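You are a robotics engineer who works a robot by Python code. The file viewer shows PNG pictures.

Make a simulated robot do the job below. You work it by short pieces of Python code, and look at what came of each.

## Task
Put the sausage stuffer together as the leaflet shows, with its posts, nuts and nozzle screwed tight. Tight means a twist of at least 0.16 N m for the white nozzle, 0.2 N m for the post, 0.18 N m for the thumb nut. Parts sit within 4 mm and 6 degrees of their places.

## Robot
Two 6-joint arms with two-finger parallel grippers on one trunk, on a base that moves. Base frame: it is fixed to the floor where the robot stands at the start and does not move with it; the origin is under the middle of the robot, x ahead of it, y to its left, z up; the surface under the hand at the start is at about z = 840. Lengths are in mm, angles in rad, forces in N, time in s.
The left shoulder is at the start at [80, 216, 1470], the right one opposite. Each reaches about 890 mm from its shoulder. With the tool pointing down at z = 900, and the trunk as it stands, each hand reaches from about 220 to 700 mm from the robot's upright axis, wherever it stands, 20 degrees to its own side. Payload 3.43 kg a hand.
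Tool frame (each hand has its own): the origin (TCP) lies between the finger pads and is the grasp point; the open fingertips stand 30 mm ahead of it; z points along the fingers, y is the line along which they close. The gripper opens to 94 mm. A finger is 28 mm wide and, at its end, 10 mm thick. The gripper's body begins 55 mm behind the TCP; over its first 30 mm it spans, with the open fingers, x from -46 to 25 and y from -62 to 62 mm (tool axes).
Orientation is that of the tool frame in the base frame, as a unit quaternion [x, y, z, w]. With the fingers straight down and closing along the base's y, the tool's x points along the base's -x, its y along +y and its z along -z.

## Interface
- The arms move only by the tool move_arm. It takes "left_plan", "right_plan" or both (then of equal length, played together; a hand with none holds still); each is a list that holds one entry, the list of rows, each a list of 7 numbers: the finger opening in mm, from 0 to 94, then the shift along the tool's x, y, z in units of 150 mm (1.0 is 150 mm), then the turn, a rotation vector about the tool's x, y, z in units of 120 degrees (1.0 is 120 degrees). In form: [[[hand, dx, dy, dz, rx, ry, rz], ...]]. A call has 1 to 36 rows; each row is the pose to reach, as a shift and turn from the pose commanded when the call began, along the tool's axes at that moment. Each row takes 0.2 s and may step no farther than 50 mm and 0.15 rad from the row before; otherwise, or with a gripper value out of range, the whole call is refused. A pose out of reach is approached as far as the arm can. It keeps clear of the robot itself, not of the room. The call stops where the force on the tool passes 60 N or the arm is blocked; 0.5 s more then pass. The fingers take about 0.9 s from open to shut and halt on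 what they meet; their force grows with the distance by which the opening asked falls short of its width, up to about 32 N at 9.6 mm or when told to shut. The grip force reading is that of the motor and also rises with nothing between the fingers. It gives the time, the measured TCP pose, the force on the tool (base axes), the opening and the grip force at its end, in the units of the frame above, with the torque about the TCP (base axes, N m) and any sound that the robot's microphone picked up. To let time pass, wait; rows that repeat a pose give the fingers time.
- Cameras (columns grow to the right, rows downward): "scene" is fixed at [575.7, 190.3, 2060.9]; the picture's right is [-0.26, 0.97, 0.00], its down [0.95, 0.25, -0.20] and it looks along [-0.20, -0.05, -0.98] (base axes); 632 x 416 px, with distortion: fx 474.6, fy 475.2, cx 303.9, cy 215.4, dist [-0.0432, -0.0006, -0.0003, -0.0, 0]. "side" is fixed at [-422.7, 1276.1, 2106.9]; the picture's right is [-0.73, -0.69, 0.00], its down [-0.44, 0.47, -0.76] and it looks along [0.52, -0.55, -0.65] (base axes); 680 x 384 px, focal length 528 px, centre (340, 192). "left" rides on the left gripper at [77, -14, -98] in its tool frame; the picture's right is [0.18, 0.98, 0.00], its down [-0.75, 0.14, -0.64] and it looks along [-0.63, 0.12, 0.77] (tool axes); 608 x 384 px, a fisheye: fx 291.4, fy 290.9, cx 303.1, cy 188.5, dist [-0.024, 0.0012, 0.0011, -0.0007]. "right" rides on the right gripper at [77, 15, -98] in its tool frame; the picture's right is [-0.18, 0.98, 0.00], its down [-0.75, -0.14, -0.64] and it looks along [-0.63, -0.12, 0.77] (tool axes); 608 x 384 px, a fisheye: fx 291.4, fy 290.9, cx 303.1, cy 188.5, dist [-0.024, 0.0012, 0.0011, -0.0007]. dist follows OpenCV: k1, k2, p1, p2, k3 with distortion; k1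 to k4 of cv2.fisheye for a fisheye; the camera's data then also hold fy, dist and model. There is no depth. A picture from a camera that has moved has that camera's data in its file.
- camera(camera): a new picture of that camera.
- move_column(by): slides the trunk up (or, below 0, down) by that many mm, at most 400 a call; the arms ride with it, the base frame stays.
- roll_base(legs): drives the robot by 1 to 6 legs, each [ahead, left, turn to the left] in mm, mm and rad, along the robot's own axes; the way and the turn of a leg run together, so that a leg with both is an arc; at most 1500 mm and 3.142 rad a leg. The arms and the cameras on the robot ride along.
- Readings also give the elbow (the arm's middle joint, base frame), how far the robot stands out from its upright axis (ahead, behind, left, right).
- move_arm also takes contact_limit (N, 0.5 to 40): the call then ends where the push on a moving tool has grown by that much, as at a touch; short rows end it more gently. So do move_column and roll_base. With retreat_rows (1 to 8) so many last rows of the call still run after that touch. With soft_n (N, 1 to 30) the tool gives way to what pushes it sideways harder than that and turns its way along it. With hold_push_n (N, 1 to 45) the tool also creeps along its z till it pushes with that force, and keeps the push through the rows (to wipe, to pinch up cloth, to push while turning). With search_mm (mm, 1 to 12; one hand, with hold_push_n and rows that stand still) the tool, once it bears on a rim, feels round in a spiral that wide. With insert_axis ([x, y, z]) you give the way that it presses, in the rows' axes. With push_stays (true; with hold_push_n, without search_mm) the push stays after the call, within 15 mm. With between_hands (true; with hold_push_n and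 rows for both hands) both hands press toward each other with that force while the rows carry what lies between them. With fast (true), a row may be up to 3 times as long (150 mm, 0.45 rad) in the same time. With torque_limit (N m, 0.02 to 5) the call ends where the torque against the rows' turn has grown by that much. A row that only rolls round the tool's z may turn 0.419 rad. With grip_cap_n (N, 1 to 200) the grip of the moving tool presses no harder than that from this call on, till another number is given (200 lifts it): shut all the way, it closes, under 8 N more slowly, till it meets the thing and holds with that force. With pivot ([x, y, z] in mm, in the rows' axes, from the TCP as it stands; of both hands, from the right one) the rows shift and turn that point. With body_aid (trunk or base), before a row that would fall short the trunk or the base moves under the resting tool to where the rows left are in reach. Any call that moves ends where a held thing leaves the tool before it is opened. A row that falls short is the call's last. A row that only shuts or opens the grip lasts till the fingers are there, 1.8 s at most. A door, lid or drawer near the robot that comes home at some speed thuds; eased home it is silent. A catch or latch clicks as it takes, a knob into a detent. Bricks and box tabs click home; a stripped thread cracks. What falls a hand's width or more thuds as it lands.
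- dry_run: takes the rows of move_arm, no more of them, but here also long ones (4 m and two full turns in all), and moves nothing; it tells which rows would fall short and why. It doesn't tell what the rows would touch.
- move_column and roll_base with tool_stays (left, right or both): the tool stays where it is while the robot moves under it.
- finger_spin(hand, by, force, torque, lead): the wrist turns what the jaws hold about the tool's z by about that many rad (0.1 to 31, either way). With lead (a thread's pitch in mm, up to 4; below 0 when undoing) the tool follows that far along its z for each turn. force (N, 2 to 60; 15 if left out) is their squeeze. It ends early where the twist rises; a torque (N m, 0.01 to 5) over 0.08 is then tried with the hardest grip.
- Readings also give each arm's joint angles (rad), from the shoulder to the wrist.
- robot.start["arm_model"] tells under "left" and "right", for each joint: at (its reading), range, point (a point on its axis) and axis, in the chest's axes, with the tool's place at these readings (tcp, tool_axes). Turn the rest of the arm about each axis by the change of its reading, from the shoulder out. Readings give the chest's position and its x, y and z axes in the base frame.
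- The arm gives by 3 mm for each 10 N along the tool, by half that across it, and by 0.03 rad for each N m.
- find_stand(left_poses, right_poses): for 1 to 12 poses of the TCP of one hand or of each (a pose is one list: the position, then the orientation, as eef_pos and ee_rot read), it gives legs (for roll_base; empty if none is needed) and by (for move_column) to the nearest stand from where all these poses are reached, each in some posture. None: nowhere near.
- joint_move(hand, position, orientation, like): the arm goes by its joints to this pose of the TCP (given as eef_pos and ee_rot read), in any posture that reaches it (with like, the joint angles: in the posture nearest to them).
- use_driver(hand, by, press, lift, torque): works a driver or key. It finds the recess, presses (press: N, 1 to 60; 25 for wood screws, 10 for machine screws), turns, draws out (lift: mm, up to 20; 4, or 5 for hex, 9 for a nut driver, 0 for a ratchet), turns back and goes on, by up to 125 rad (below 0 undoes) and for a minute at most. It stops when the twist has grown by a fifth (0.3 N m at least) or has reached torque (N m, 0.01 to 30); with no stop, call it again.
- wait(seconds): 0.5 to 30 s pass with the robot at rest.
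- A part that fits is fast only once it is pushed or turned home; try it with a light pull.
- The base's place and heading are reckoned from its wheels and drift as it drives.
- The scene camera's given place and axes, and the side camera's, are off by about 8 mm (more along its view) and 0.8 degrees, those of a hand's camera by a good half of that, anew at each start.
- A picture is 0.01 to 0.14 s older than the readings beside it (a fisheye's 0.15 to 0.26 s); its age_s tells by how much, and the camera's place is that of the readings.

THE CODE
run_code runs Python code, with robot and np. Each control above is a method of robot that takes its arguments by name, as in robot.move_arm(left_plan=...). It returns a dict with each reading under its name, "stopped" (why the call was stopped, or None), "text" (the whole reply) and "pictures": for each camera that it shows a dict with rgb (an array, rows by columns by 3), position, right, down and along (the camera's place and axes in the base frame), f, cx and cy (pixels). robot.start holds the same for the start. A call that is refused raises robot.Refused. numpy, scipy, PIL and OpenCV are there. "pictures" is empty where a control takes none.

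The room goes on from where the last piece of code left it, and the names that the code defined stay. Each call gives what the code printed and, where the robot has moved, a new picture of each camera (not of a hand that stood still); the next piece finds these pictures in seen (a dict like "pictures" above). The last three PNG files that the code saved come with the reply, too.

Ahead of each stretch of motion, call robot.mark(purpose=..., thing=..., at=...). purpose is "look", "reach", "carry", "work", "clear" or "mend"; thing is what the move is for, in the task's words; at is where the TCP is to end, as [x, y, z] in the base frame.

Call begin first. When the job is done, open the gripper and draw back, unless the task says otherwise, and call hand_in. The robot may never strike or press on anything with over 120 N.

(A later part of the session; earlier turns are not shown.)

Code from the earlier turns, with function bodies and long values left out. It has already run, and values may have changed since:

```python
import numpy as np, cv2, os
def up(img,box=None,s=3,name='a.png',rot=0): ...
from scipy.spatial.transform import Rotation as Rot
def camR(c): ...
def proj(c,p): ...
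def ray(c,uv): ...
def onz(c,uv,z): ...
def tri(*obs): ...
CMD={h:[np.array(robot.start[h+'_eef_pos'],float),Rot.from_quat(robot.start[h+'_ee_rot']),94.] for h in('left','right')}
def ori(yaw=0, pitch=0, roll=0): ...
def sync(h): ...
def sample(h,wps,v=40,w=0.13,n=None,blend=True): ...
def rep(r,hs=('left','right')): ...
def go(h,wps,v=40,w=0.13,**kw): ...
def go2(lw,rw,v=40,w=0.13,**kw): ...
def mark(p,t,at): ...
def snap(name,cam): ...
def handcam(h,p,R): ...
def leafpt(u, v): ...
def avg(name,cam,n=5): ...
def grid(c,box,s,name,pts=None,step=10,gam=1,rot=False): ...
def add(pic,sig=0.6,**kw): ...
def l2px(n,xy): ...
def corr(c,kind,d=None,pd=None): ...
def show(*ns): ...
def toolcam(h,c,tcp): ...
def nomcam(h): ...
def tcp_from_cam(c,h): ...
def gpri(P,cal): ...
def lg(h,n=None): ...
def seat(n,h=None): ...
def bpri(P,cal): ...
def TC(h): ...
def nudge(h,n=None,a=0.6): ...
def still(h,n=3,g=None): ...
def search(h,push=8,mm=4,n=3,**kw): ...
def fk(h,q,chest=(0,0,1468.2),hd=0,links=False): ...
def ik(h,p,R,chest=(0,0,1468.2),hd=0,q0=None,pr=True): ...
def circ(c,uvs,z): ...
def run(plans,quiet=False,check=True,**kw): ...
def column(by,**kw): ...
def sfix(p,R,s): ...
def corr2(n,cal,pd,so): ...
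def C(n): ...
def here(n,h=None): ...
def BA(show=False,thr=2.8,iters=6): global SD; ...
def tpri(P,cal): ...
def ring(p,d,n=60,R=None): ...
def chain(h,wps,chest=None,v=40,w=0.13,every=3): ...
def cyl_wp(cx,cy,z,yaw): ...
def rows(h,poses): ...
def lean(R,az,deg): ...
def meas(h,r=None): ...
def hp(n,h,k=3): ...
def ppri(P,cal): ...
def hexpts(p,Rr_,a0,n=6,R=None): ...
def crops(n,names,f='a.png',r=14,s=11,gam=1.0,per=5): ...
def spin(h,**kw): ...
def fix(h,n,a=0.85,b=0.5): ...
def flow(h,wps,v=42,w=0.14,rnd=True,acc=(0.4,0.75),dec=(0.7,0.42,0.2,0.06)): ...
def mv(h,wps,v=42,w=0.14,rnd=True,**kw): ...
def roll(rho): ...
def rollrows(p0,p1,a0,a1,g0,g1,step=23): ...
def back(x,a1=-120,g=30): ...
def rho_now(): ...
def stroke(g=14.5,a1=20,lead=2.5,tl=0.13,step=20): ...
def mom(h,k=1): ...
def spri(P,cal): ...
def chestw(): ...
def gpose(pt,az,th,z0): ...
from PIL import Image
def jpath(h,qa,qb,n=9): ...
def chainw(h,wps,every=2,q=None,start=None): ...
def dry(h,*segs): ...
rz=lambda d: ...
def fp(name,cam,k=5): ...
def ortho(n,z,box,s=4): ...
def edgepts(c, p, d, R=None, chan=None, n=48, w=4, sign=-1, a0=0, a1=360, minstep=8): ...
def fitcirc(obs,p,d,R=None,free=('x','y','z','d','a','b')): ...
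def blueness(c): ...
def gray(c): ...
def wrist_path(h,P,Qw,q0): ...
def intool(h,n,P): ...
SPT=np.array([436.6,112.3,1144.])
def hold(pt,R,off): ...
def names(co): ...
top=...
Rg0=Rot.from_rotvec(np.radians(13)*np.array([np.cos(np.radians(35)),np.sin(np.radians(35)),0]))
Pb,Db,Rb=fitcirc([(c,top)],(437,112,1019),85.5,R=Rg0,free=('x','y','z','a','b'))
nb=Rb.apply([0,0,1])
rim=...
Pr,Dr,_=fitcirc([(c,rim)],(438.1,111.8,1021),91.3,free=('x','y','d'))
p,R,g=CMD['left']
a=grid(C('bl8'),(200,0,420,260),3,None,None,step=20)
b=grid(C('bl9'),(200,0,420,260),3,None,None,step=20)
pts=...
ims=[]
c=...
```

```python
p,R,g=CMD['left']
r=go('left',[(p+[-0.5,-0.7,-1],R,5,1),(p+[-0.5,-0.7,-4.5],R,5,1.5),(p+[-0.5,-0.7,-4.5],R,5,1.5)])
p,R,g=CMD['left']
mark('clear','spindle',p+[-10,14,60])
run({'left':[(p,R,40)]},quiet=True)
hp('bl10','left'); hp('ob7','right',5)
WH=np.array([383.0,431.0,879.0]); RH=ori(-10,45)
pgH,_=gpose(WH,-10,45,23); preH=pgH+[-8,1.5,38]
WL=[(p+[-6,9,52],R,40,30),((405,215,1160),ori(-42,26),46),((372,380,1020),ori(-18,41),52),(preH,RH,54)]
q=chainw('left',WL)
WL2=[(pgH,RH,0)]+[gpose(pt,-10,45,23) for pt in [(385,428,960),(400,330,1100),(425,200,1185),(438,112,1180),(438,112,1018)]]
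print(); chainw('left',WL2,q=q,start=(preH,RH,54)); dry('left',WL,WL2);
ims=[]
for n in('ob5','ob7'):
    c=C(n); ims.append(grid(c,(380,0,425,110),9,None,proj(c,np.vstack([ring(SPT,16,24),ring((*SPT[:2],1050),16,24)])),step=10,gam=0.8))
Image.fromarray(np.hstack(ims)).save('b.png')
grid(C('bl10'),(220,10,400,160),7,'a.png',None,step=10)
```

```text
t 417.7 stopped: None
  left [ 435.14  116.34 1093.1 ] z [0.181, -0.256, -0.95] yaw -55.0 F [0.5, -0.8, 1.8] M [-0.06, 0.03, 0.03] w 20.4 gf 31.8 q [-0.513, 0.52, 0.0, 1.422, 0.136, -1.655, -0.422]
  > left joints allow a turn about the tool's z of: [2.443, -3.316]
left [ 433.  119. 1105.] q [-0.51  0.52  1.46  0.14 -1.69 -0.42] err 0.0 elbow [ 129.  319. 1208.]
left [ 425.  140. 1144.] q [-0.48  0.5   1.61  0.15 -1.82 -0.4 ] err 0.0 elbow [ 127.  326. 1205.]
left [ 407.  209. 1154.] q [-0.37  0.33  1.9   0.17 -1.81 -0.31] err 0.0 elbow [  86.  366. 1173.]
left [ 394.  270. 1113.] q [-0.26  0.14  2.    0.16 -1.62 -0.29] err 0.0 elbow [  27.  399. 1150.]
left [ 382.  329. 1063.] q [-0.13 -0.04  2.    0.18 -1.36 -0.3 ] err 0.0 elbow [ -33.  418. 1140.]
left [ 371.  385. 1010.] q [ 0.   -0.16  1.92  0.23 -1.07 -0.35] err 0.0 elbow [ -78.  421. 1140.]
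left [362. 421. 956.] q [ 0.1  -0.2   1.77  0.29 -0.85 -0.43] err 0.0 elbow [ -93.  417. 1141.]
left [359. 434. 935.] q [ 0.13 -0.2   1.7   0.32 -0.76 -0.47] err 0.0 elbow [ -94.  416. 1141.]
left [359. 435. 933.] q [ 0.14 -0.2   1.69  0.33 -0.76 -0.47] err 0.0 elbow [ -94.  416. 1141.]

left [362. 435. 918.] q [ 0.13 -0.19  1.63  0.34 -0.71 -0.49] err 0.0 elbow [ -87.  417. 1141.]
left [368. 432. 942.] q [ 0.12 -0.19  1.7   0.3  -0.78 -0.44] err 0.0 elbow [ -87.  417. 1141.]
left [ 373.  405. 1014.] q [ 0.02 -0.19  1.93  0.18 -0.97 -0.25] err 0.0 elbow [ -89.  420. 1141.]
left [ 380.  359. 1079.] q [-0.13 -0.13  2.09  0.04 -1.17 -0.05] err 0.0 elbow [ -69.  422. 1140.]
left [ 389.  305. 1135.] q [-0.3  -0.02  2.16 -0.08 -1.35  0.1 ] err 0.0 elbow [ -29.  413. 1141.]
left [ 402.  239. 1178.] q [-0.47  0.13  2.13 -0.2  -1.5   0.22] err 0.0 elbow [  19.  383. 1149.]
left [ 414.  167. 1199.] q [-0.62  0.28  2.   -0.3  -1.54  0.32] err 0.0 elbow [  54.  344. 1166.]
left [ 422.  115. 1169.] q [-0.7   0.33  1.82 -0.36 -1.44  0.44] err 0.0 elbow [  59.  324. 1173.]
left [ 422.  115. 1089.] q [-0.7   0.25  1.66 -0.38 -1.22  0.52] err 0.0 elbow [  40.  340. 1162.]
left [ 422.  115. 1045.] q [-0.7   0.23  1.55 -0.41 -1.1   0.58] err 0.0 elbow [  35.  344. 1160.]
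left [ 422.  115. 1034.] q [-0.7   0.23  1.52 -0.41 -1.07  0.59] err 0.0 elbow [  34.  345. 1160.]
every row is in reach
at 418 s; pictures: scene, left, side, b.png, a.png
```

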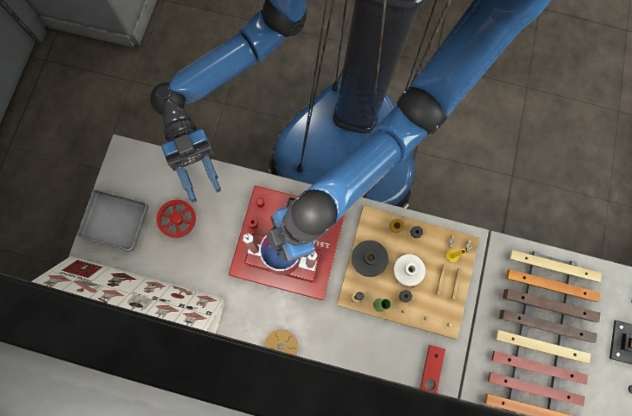

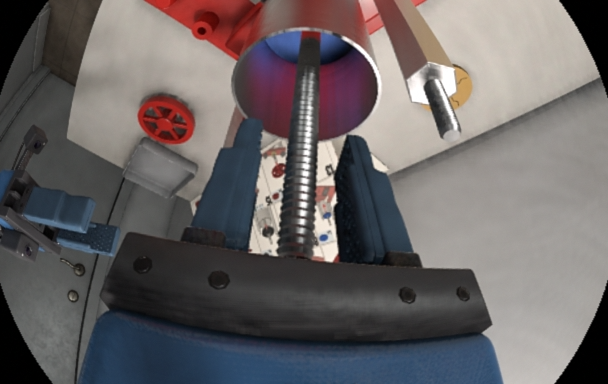

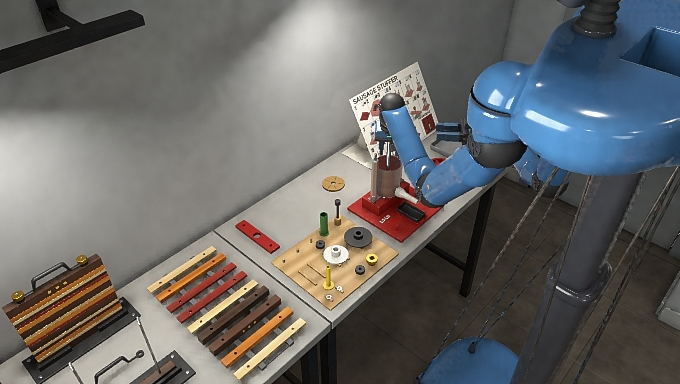

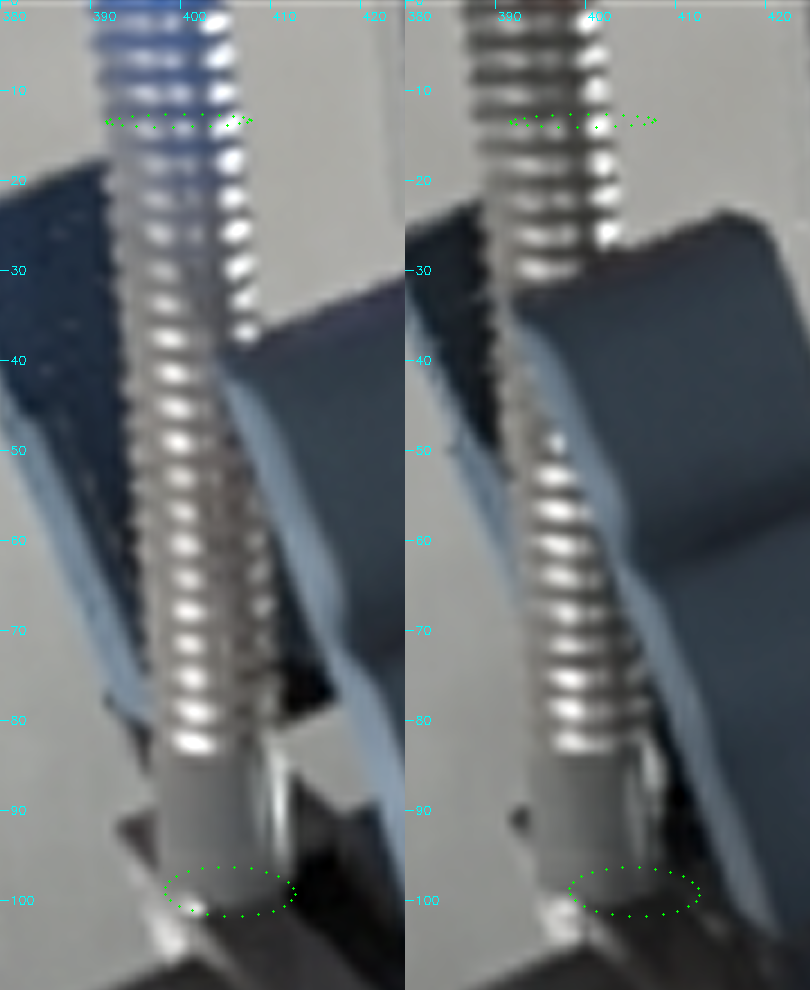

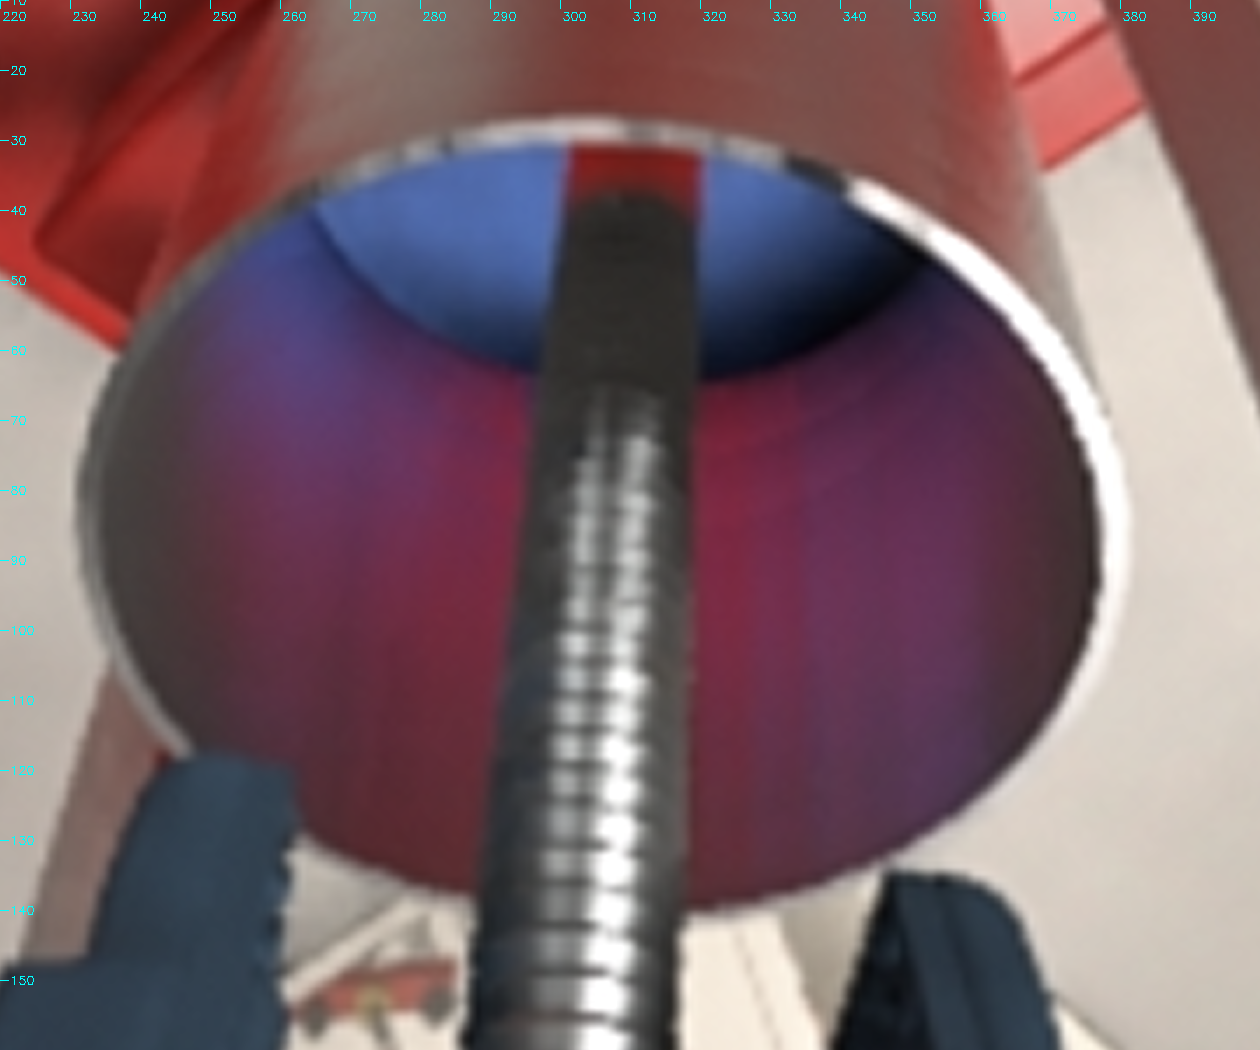

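```python
p,R,g=CMD['left']
mark('reach','white piston',pgH)
WL=[(p+[-6,8.5,45],R,42,28),(p+[-28,41,70],ori(-53,21),46,32),((396,240,1135),ori(-38,30),48),((372,380,1020),ori(-18,41),52),(preH,RH,54)]
r=mv('left',WL)
hp('wh1','left'); fp('S18','scene',8); hp('ob8','right',5); lg('left','wh1')
c=C('wh1'); 
grid(c,(170,30,440,250),4.5,'a.png',proj(c,np.vstack([ring((383,431,862),80.6,60),ring((383,431,883.6),29,30),ring((383,431,883.6),17,20)])),step=20)
c=C('S18'); grid(c,(250,215,314,279),16,'b.png',proj(c,np.vstack([ring((438.1,111.7,1144),15,24),ring((438.1,111.7,1021),89.2,60)])),step=5,gam=1.3)
```

```text
t 422.5 stopped: None
  left [358.87 435.88 934.6 ] z [0.7, -0.113, -0.705] yaw -9.6 F [-0.7, 0.3, 0.1] M [0.02, 0.0, 0.0] w 53.9 gf 0.0 q [0.129, -0.208, 0.0, 1.696, 0.311, -0.747, -0.454]
  > left joints allow a turn about the tool's z of: [2.443, -3.491]
read-cmd / cam-cmd [-0.12  0.56  1.34] [ 0.42 -0.24  0.37] [ 0.28  0.43 -0.32] [ 0.33 -0.34  0.39]
at 423 s; pictures: scene, left, side, a.png, b.png
```

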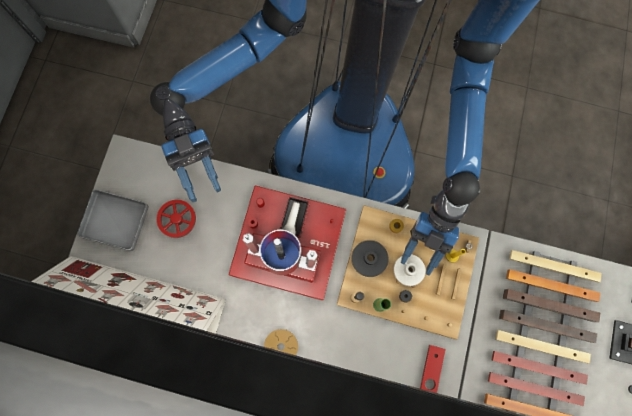

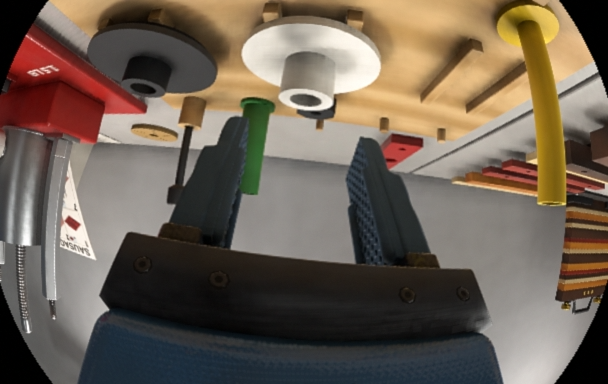

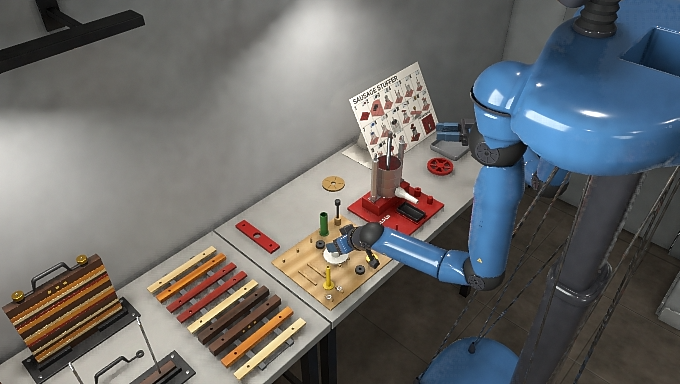

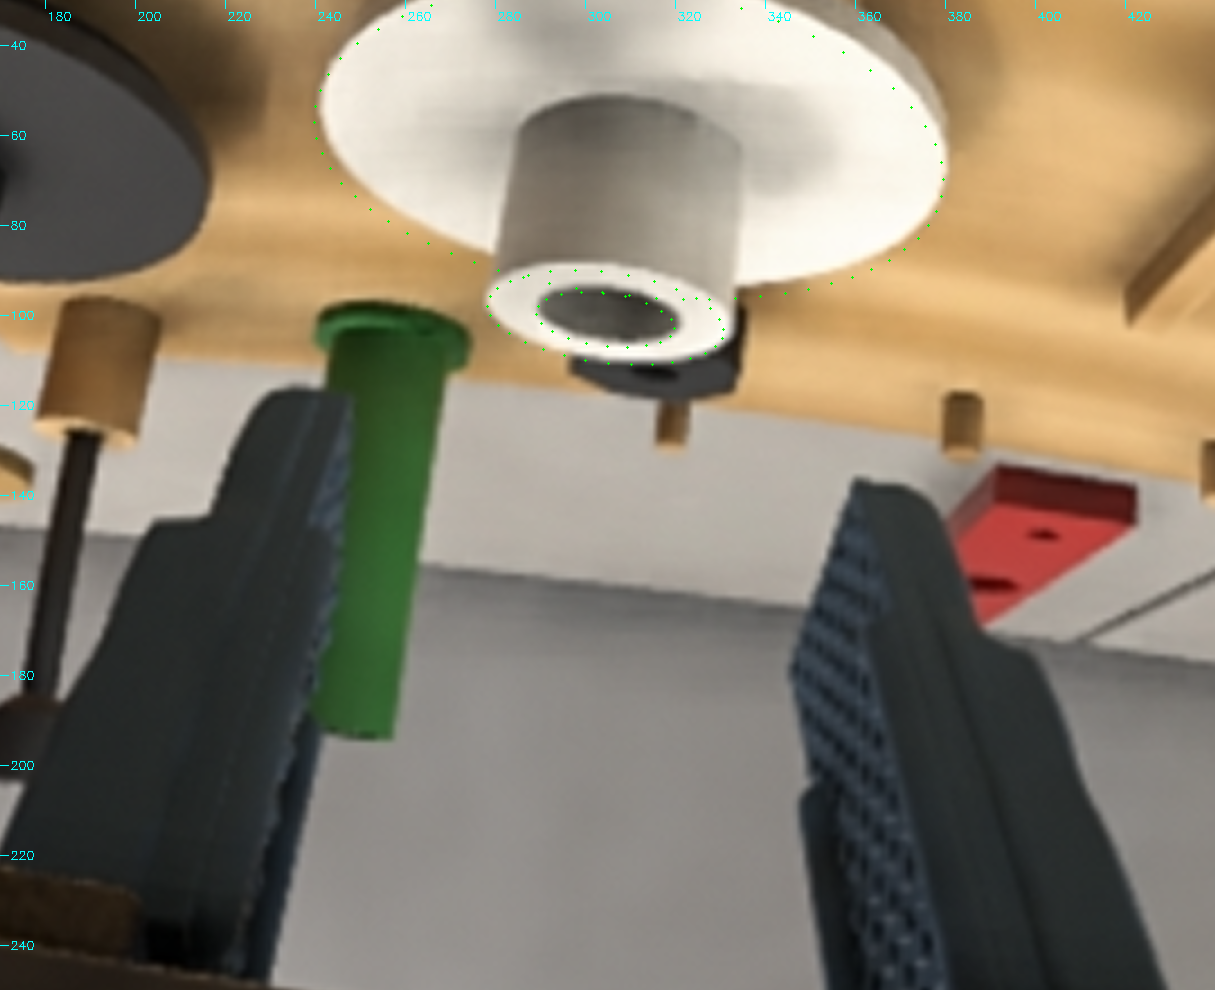

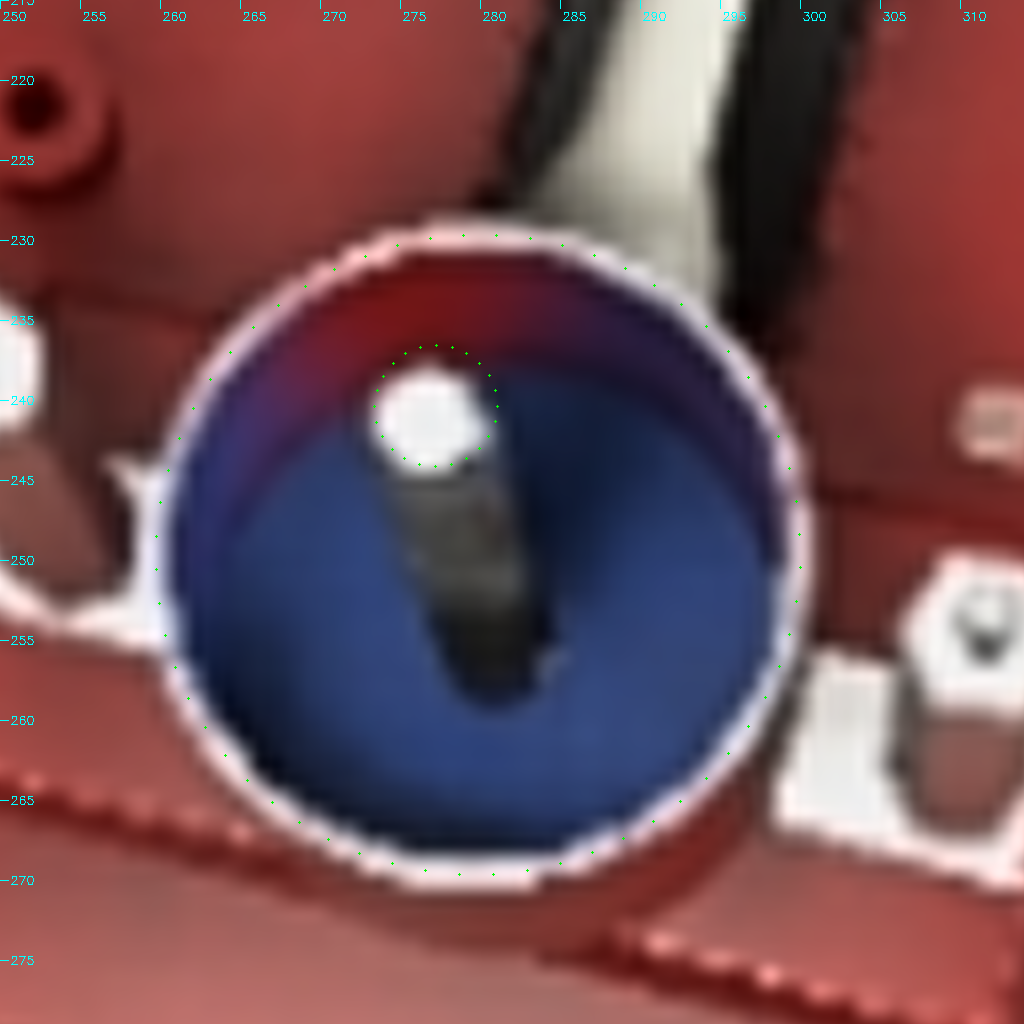

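```python
SPT=np.array([439.9,111.3,1144.])
c=C('wh1'); cs=C('S12')
bl=lambda c:c['rgb'][...,2].astype(float)
uvs=edgepts(cs,(383,430.5,860.5),80.6,chan=bl(cs),w=2)
uv1=edgepts(c,(383,431,860.5),80.6,chan=bl(c),w=3,a0=-70,a1=70,n=20)
uv1=np.array([u for u in uv1 if not 275<u[0]<337])
uv2=edgepts(c,(383,431,860.5),80.6,chan=bl(c),w=3,a0=90,a1=270,n=20)
Pw,Dw,_=fitcirc([(cs,uvs),(c,np.vstack([uv1,uv2]))],(383,431,860.5),80.6,free=('x','y','z','d'))
uvh=edgepts(c,(383,431,883),17,chan=bl(c),w=2.5,sign=1,n=24)
Ph,Dh,_=fitcirc([(c,uvh)],(Pw[0],431,883),17,free=('y','z','d'))
nudge('left','wh1',0.4)
pgH,_=gpose((Pw[0],0.5*(Pw[1]+Ph[1]),Ph[2]-5),-10,45,23)
r=mv('left',[(pgH,RH,44)],v=18)
hp('wh2','left'); lg('left','wh2'); c=C('wh2')
grid(c,(170,30,440,250),4.5,'a.png',proj(c,np.vstack([ring(Pw,Dw,60),ring(Ph,30,30),ring(Ph,Dh,20)])),step=20)
```

```text
{'x': 382.82, 'y': 431.32, 'z': 859.81, 'd': 80.41, 'a': 0.0, 'b': 0.0} rms 0.16 n 79
{'x': 382.82, 'y': 431.34, 'z': 882.91, 'd': 17.46, 'a': 0.0, 'b': 0.0} rms 0.14 n 24
t 424.6 stopped: None
  left [366.97 433.5  894.  ] z [0.699, -0.123, -0.705] yaw -10.0 F [-0.4, -0.3, 1.2] M [0.0, 0.04, 0.0] w 44.2 gf 0.0 q [0.131, -0.155, 0.0, 1.522, 0.375, -0.639, -0.531]
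  > left joints allow a turn about the tool's z of: [2.443, -3.491]
read-cmd / cam-cmd [ 0.17 -0.65 -0.17] [-0.06 -0.2   0.04] [ 0.64  0.55 -0.89] [-0.13 -0.1  -0.14]
at 425 s; pictures: scene, left, side, a.png
```

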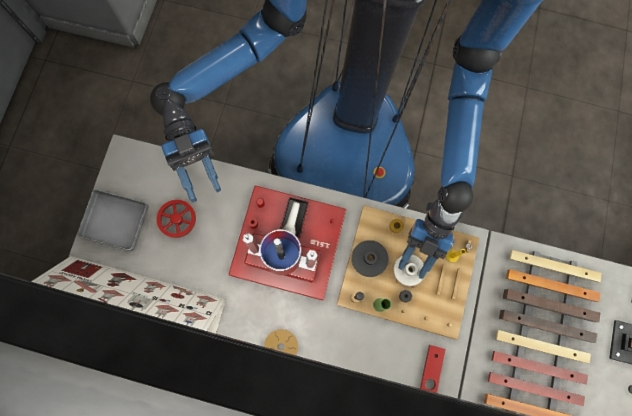

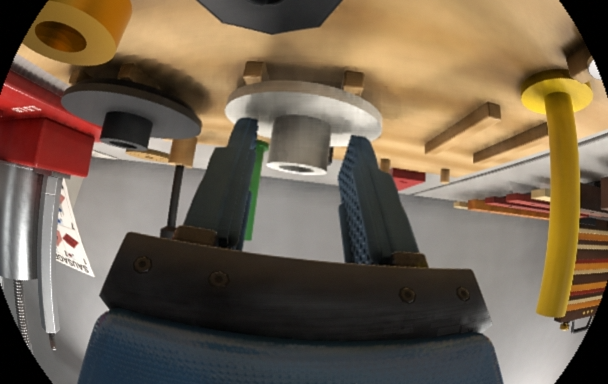

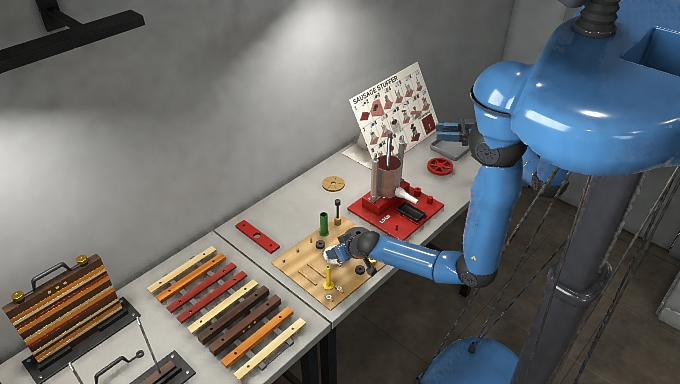

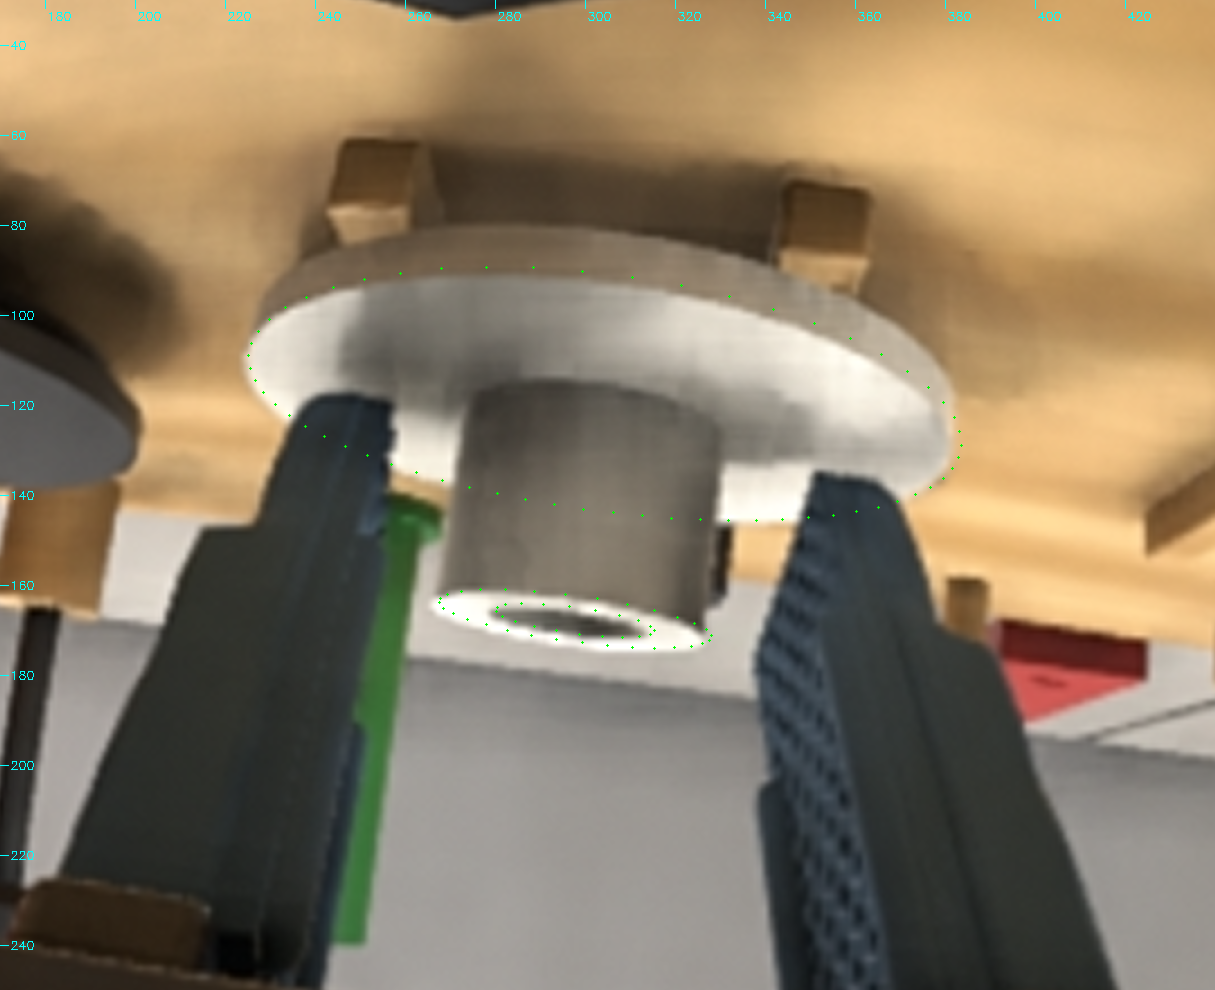

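```python
p,R,g=CMD['left']
run({'left':[(p,R,15)]})
hp('wh3','left')
pa,Ra=meas('left'); pb,Rb_=here('wh3'); pm=0.5*(pa+pb)
OFFW=RH.inv().apply(np.array([Pw[0]+0.4,Pw[1],855.8])-pm); OFFW[1]=0; print(OFFW)
mark('carry','white piston',hold((*SPT[:2],996),RH,OFFW)[0])
WL2=[(p+[0,0,25],RH,None,20)]+[hold(pt,RH,OFFW) for pt in [(386,424,950),(400,330,1085),(425,205,1165)]]+[hold(SPT+[0,0,11],RH,OFFW)+(None,26)]
r=mv('left',WL2,v=38)
hp('wh4','left'); hp('ob9','right',5); fp('S19','scene'); lg('left','wh4')
Pq=SPT+[0,0,11]
c=C('ob9'); grid(c,(345,70,465,140),11,'a.png',proj(c,np.vstack([ring(SPT,16,24),ring(Pq,80.4,60),ring(Pq,17.5,24)])),step=10,gam=0.7)
c=C('wh4'); grid(c,(200,0,400,210),5,'b.png',proj(c,np.vstack([ring(SPT-[0,0,10],16,24),ring(SPT-[0,0,40],16,24),ring(Pq+[0,0,27.1],30,30),ring(Pq,80.4,60)])),step=20)
```

```text
t 425.2 stopped: None
  left [367.07 433.4  893.8 ] z [0.698, -0.123, -0.706] yaw -10.0 F [-0.3, -0.6, 0.5] M [-0.01, 0.0, 0.03] w 28.6 gf 32.2 q [0.131, -0.155, 0.0, 1.52, 0.375, -0.639, -0.531]
  > left_mean force: [-0.21, -0.12, 0.56]
  > right_mean force: [0.07, 0.13, 0.0]
  > left joints allow a turn about the tool's z of: [2.443, -3.491]
[15.21  0.   37.98]
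t 429.5 stopped: None
  left [ 424.54  113.12 1192.2 ] z [0.698, -0.123, -0.706] yaw -10.0 F [0.3, 0.1, -0.7] M [-0.01, -0.02, 0.0] w 28.6 gf 32.1 q [-0.702, 0.365, 0.0, 1.845, -0.36, -1.497, 0.412]
  > left joints allow a turn about the tool's z of: [3.316, -2.443]
read-cmd / cam-cmd [ 0.5  -0.97 -0.41] [-0.06 -0.09  0.04] [ 0.27 -0.78 -1.62] [-0.12 -0.1  -0.14]
at 429 s; pictures: scene, left, side, a.png, b.png
```

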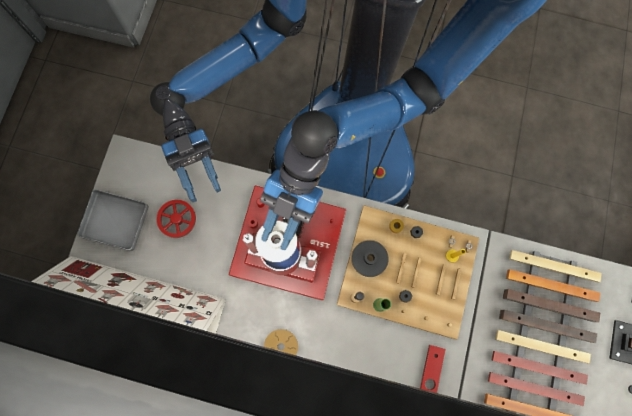

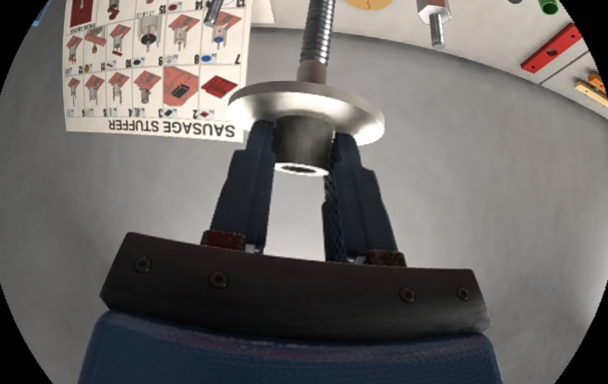

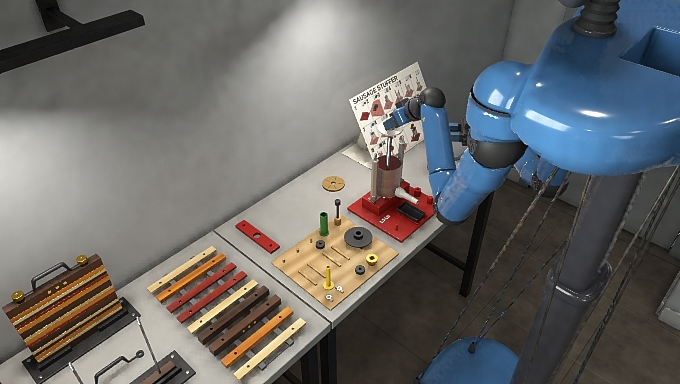

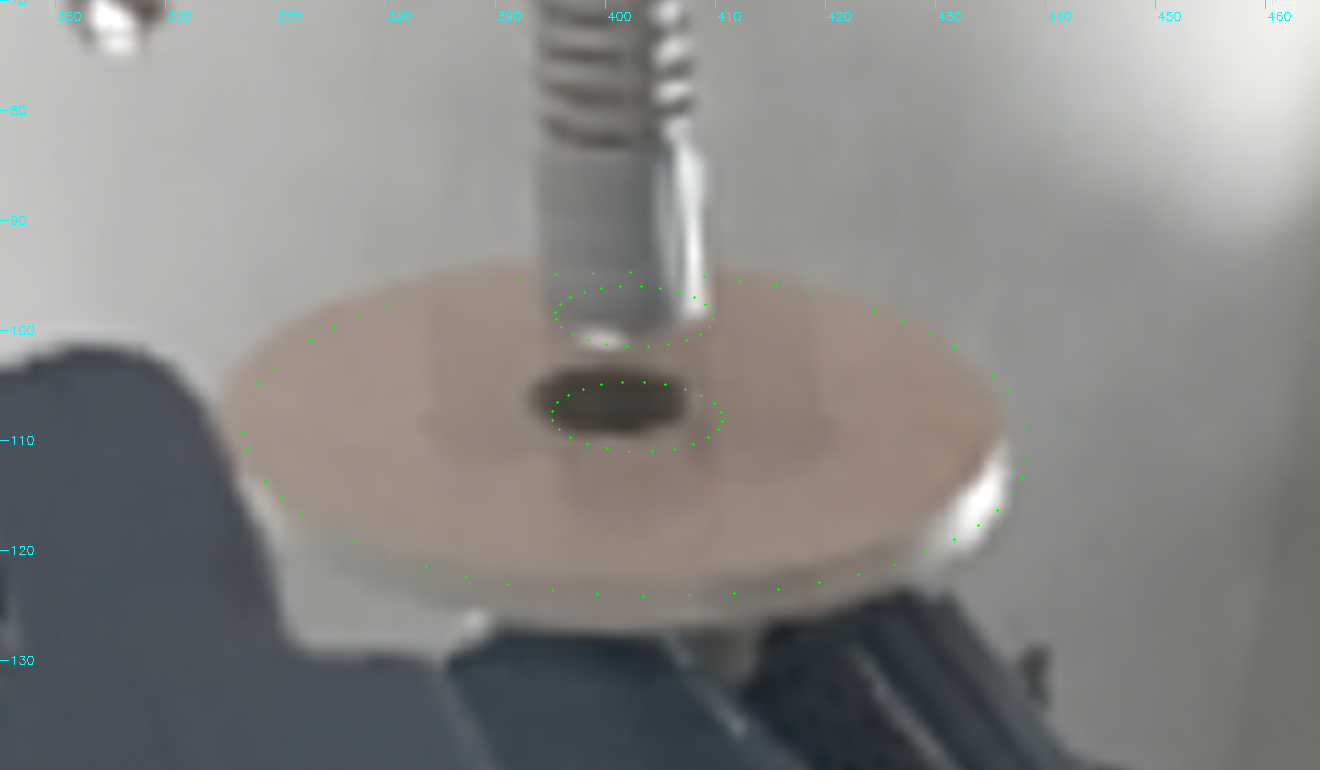

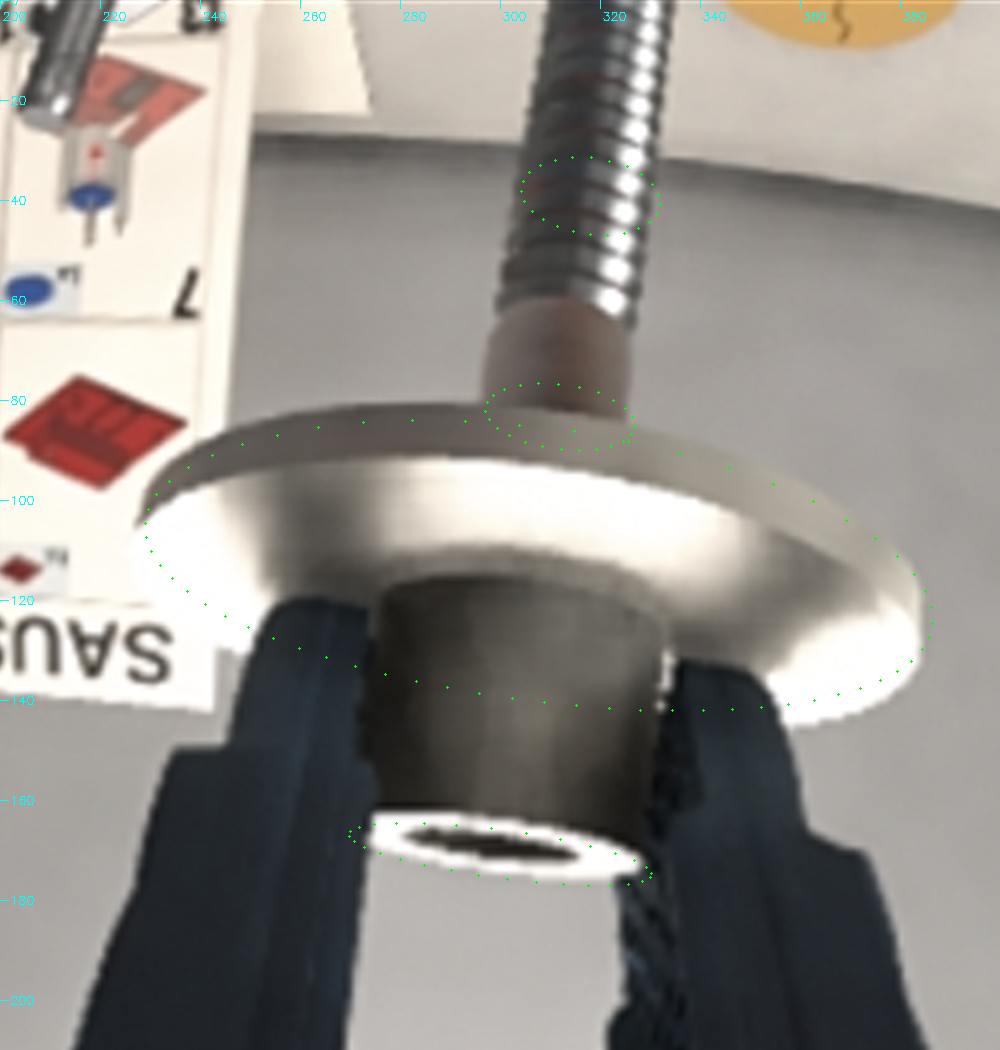

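```python
p,R,g=CMD['left']; p1=p+[-1.8,0.3,0]
r=go('left',[(p1+[0,0,-4],R,g,4),(p1+[0,0,-20],R,g,4),(p1+[-0.7,0.2,-155],R,g,10)],contact_limit=3)
hp('wh5','left'); fp('S20','scene'); lg('left','wh5')
```

```text
t 436.4 stopped: None
  left [ 420.95  112.21 1037.4 ] z [0.697, -0.126, -0.706] yaw -10.2 F [0.2, -0.2, -1.7] M [0.02, 0.0, 0.0] w 28.6 gf 31.5 q [-0.705, 0.232, 0.0, 1.525, -0.414, -1.079, 0.592]
  > left joints allow a turn about the tool's z of: [3.491, -2.269]
read-cmd / cam-cmd [-0.6  -2.38 -0.21] [-0.07 -0.09 -0.21] [ 0.08 -0.64 -0.63] [-0.13 -0.1  -0.07]
at 436 s; pictures: scene, left, side
```

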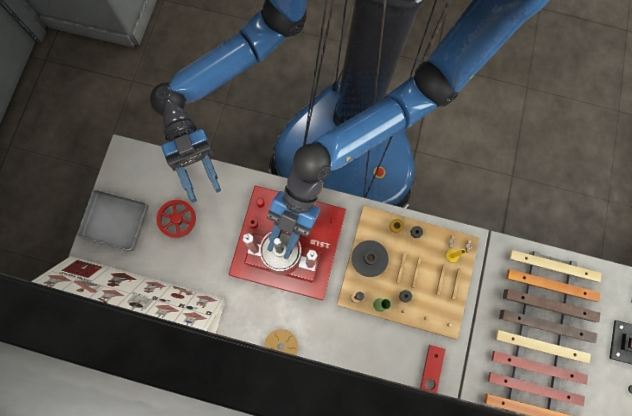

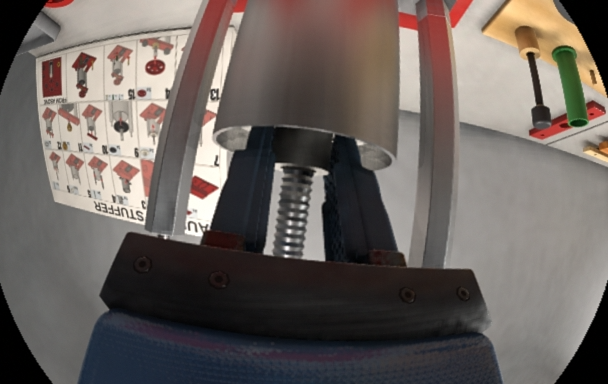

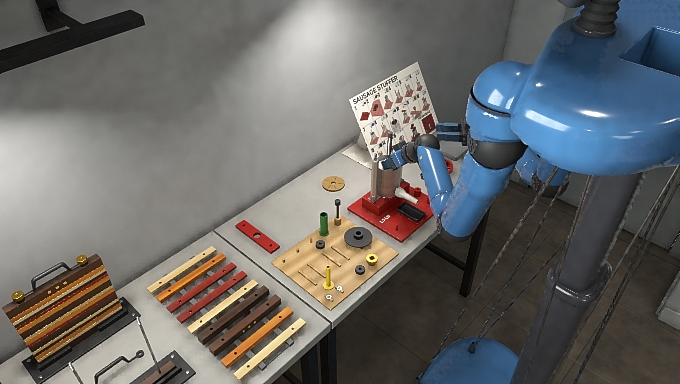

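```python
p,R,g=CMD['left']
mark('clear','white piston',p+[-45,8,40])
r=run({'left':[(p,R,36)]})
LD=np.array([380.6,326.6,877.0]); pgD,_=gpose(LD,-10,45,23); preD=pgD+[-8,1.5,38]
r=mv('left',[(p+[-14,2.5,22],R,36,16),(p+[-50,9,32],R,40,26)],quiet=True)
mark('reach','black lid',pgD)
r=mv('left',[((360,215,1020),RH,48),((357,305,960),RH,52),(preD,RH,54)])
hp('ld1','left'); fp('S21','scene',8); hp('ob10','right',5); lg('left','ld1')
c=C('ld1'); 
grid(c,(190,0,420,150),5,'a.png',proj(c,np.vstack([ring((380.6,326.6,863),92,60),ring((380.6,326.6,880.8),30,30),ring((380.6,326.6,880.8),17.5,20)])),step=20,gam=0.7)
c=C('S21'); grid(c,(250,215,314,279),16,'b.png',proj(c,np.vstack([ring((438.1,111.7,1144),15,24),ring((438.1,111.7,926),80.4,60)])),step=5,gam=1.3)
```

```text
t 437.2 stopped: None
  left [ 421.64  113.91 1036.9 ] z [0.697, -0.126, -0.706] yaw -10.2 F [-0.4, 1.1, -0.3] M [-0.03, -0.01, -0.01] w 36.3 gf 0.0 q [-0.705, 0.232, 0.0, 1.525, -0.412, -1.079, 0.59]
  > left_mean force: [0.33, 0.16, -0.3]
  > right_mean force: [0.05, 0.03, 0.02]
  > left joints allow a turn about the tool's z of: [3.491, -2.269]
t 441.5 stopped: None
  left [356.59 330.78 930.9 ] z [0.697, -0.124, -0.706] yaw -10.1 F [0.5, -0.5, -0.1] M [-0.01, -0.03, 0.04] w 53.5 gf 0.0 q [-0.241, -0.195, 0.0, 1.676, -0.065, -0.696, 0.091]
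  > left joints allow a turn about the tool's z of: [2.967, -2.793]
read-cmd / cam-cmd [ 0.   -0.15 -0.36] [-0.01 -0.1  -0.06] [ 0.11  0.4  -0.81] [-0.01 -0.19 -0.09]
at 442 s; pictures: scene, left, side, a.png, b.png
```

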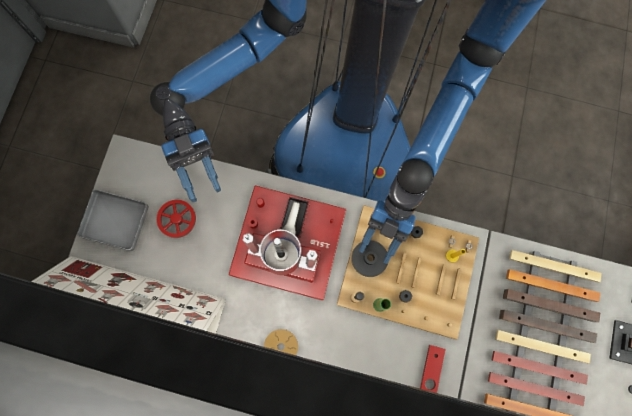

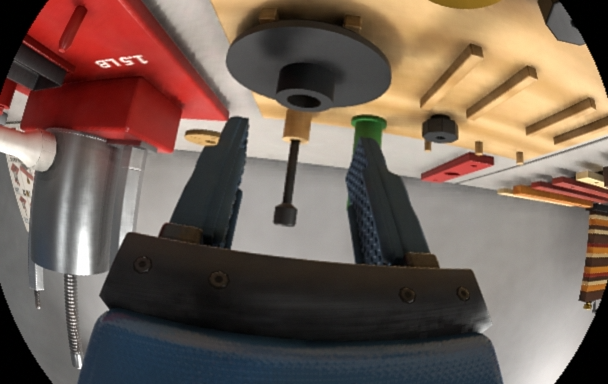

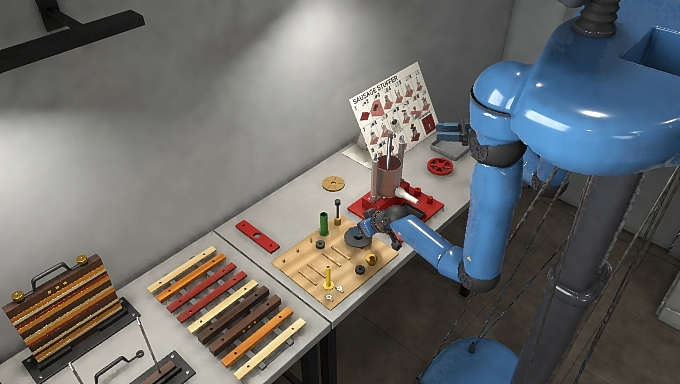

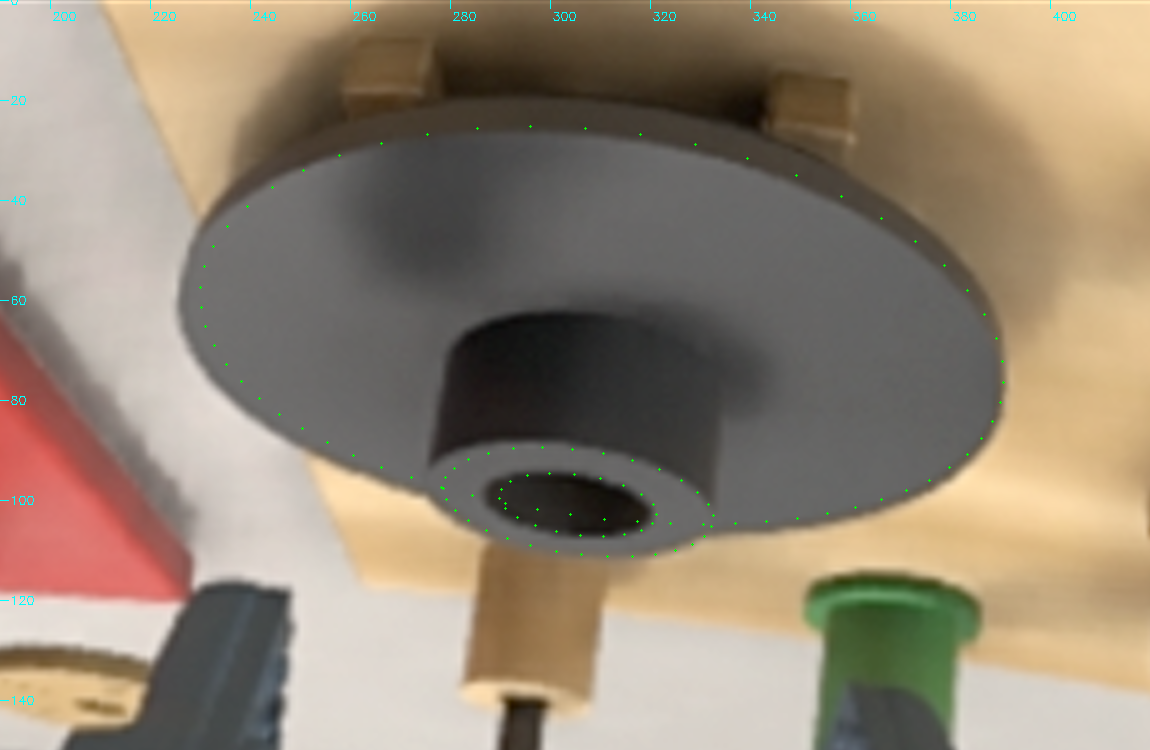

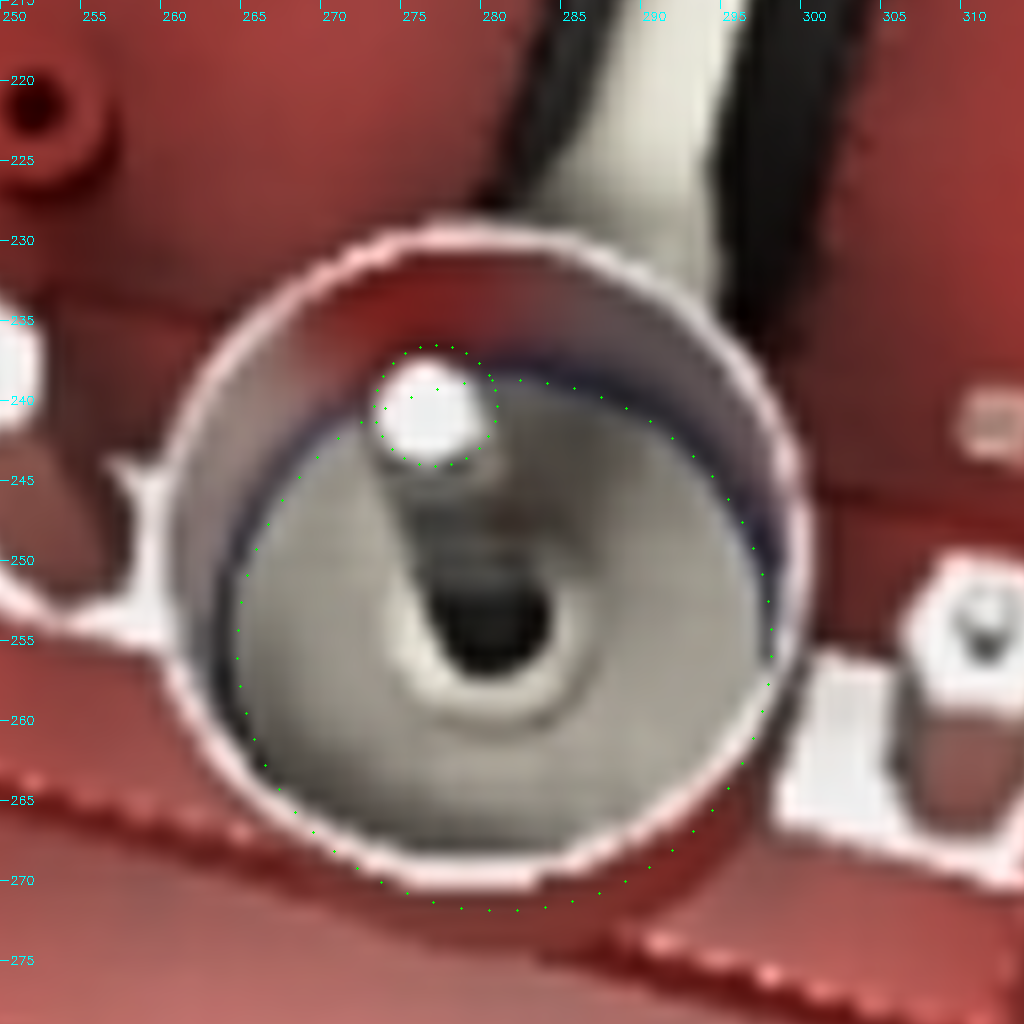

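```python
SPT=np.array([439.0,111.1,1144.])
c=C('ld1'); cs=C('S12'); rd=lambda c:c['rgb'][...,0].astype(float)
uvs=edgepts(cs,(380.6,326,864),94,chan=rd(cs),w=2,sign=1)
uv1=edgepts(c,(380.6,326,864),94,chan=rd(c),w=3,a0=-100,a1=80,n=24,sign=1); uv1=np.array([u for u in uv1 if not 272<u[0]<337])
uv2=edgepts(c,(380.6,326,864),94,chan=bl(c),w=2.5,a0=120,a1=220,n=12,sign=-1,minstep=4)
Pl,Dl,_=fitcirc([(cs,uvs),(c,np.vstack([uv1,uv2]))],(380.6,326,864),94,free=('x','y','z','d'))
uvh=edgepts(c,(380.6,326,880.8),18,chan=bl(c),w=2.5,sign=1,n=24)
Ph,Dh,_=fitcirc([(c,uvh)],(Pl[0],326,880.8),18,free=('y','z','d'))
zc=Pl[2]+14.8+2.2; print('zc',zc)
nudge('left','ld1',0.4)
pgD,_=gpose((Pl[0],0.5*(Pl[1]+Ph[1]),zc),-10,45,23)
r=mv('left',[(pgD,RH,45)],v=18)
hp('ld2','left'); lg('left','ld2'); c=C('ld2')
grid(c,(170,30,440,250),4.5,'a.png',proj(c,np.vstack([ring(Pl,Dl,60),ring(Ph,31,30),ring(Ph,Dh,20)])),step=20,gam=0.7)
```

```text
{'x': 380.64, 'y': 325.39, 'z': 864.57, 'd': 94.27, 'a': 0.0, 'b': 0.0} rms 0.11 n 76
{'x': 380.64, 'y': 325.48, 'z': 880.9, 'd': 18.62, 'a': 0.0, 'b': 0.0} rms 0.14 n 24
zc 881.5687607188281
t 443.2 stopped: None
  left [364.99 328.5  898.4 ] z [0.698, -0.122, -0.706] yaw -10.0 F [0.3, 0.5, 0.2] M [0.01, -0.01, 0.0] w 50.5 gf 0.0 q [-0.246, -0.148, 0.0, 1.527, -0.08, -0.593, 0.11]
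  > left joints allow a turn about the tool's z of: [3.142, -2.793]
read-cmd / cam-cmd [0.36 0.24 0.57] [ 0.09 -0.11 -0.02] [ 0.49  1.11 -0.39] [ 0.06 -0.28 -0.03]
at 443 s; pictures: scene, left, side, a.png
```

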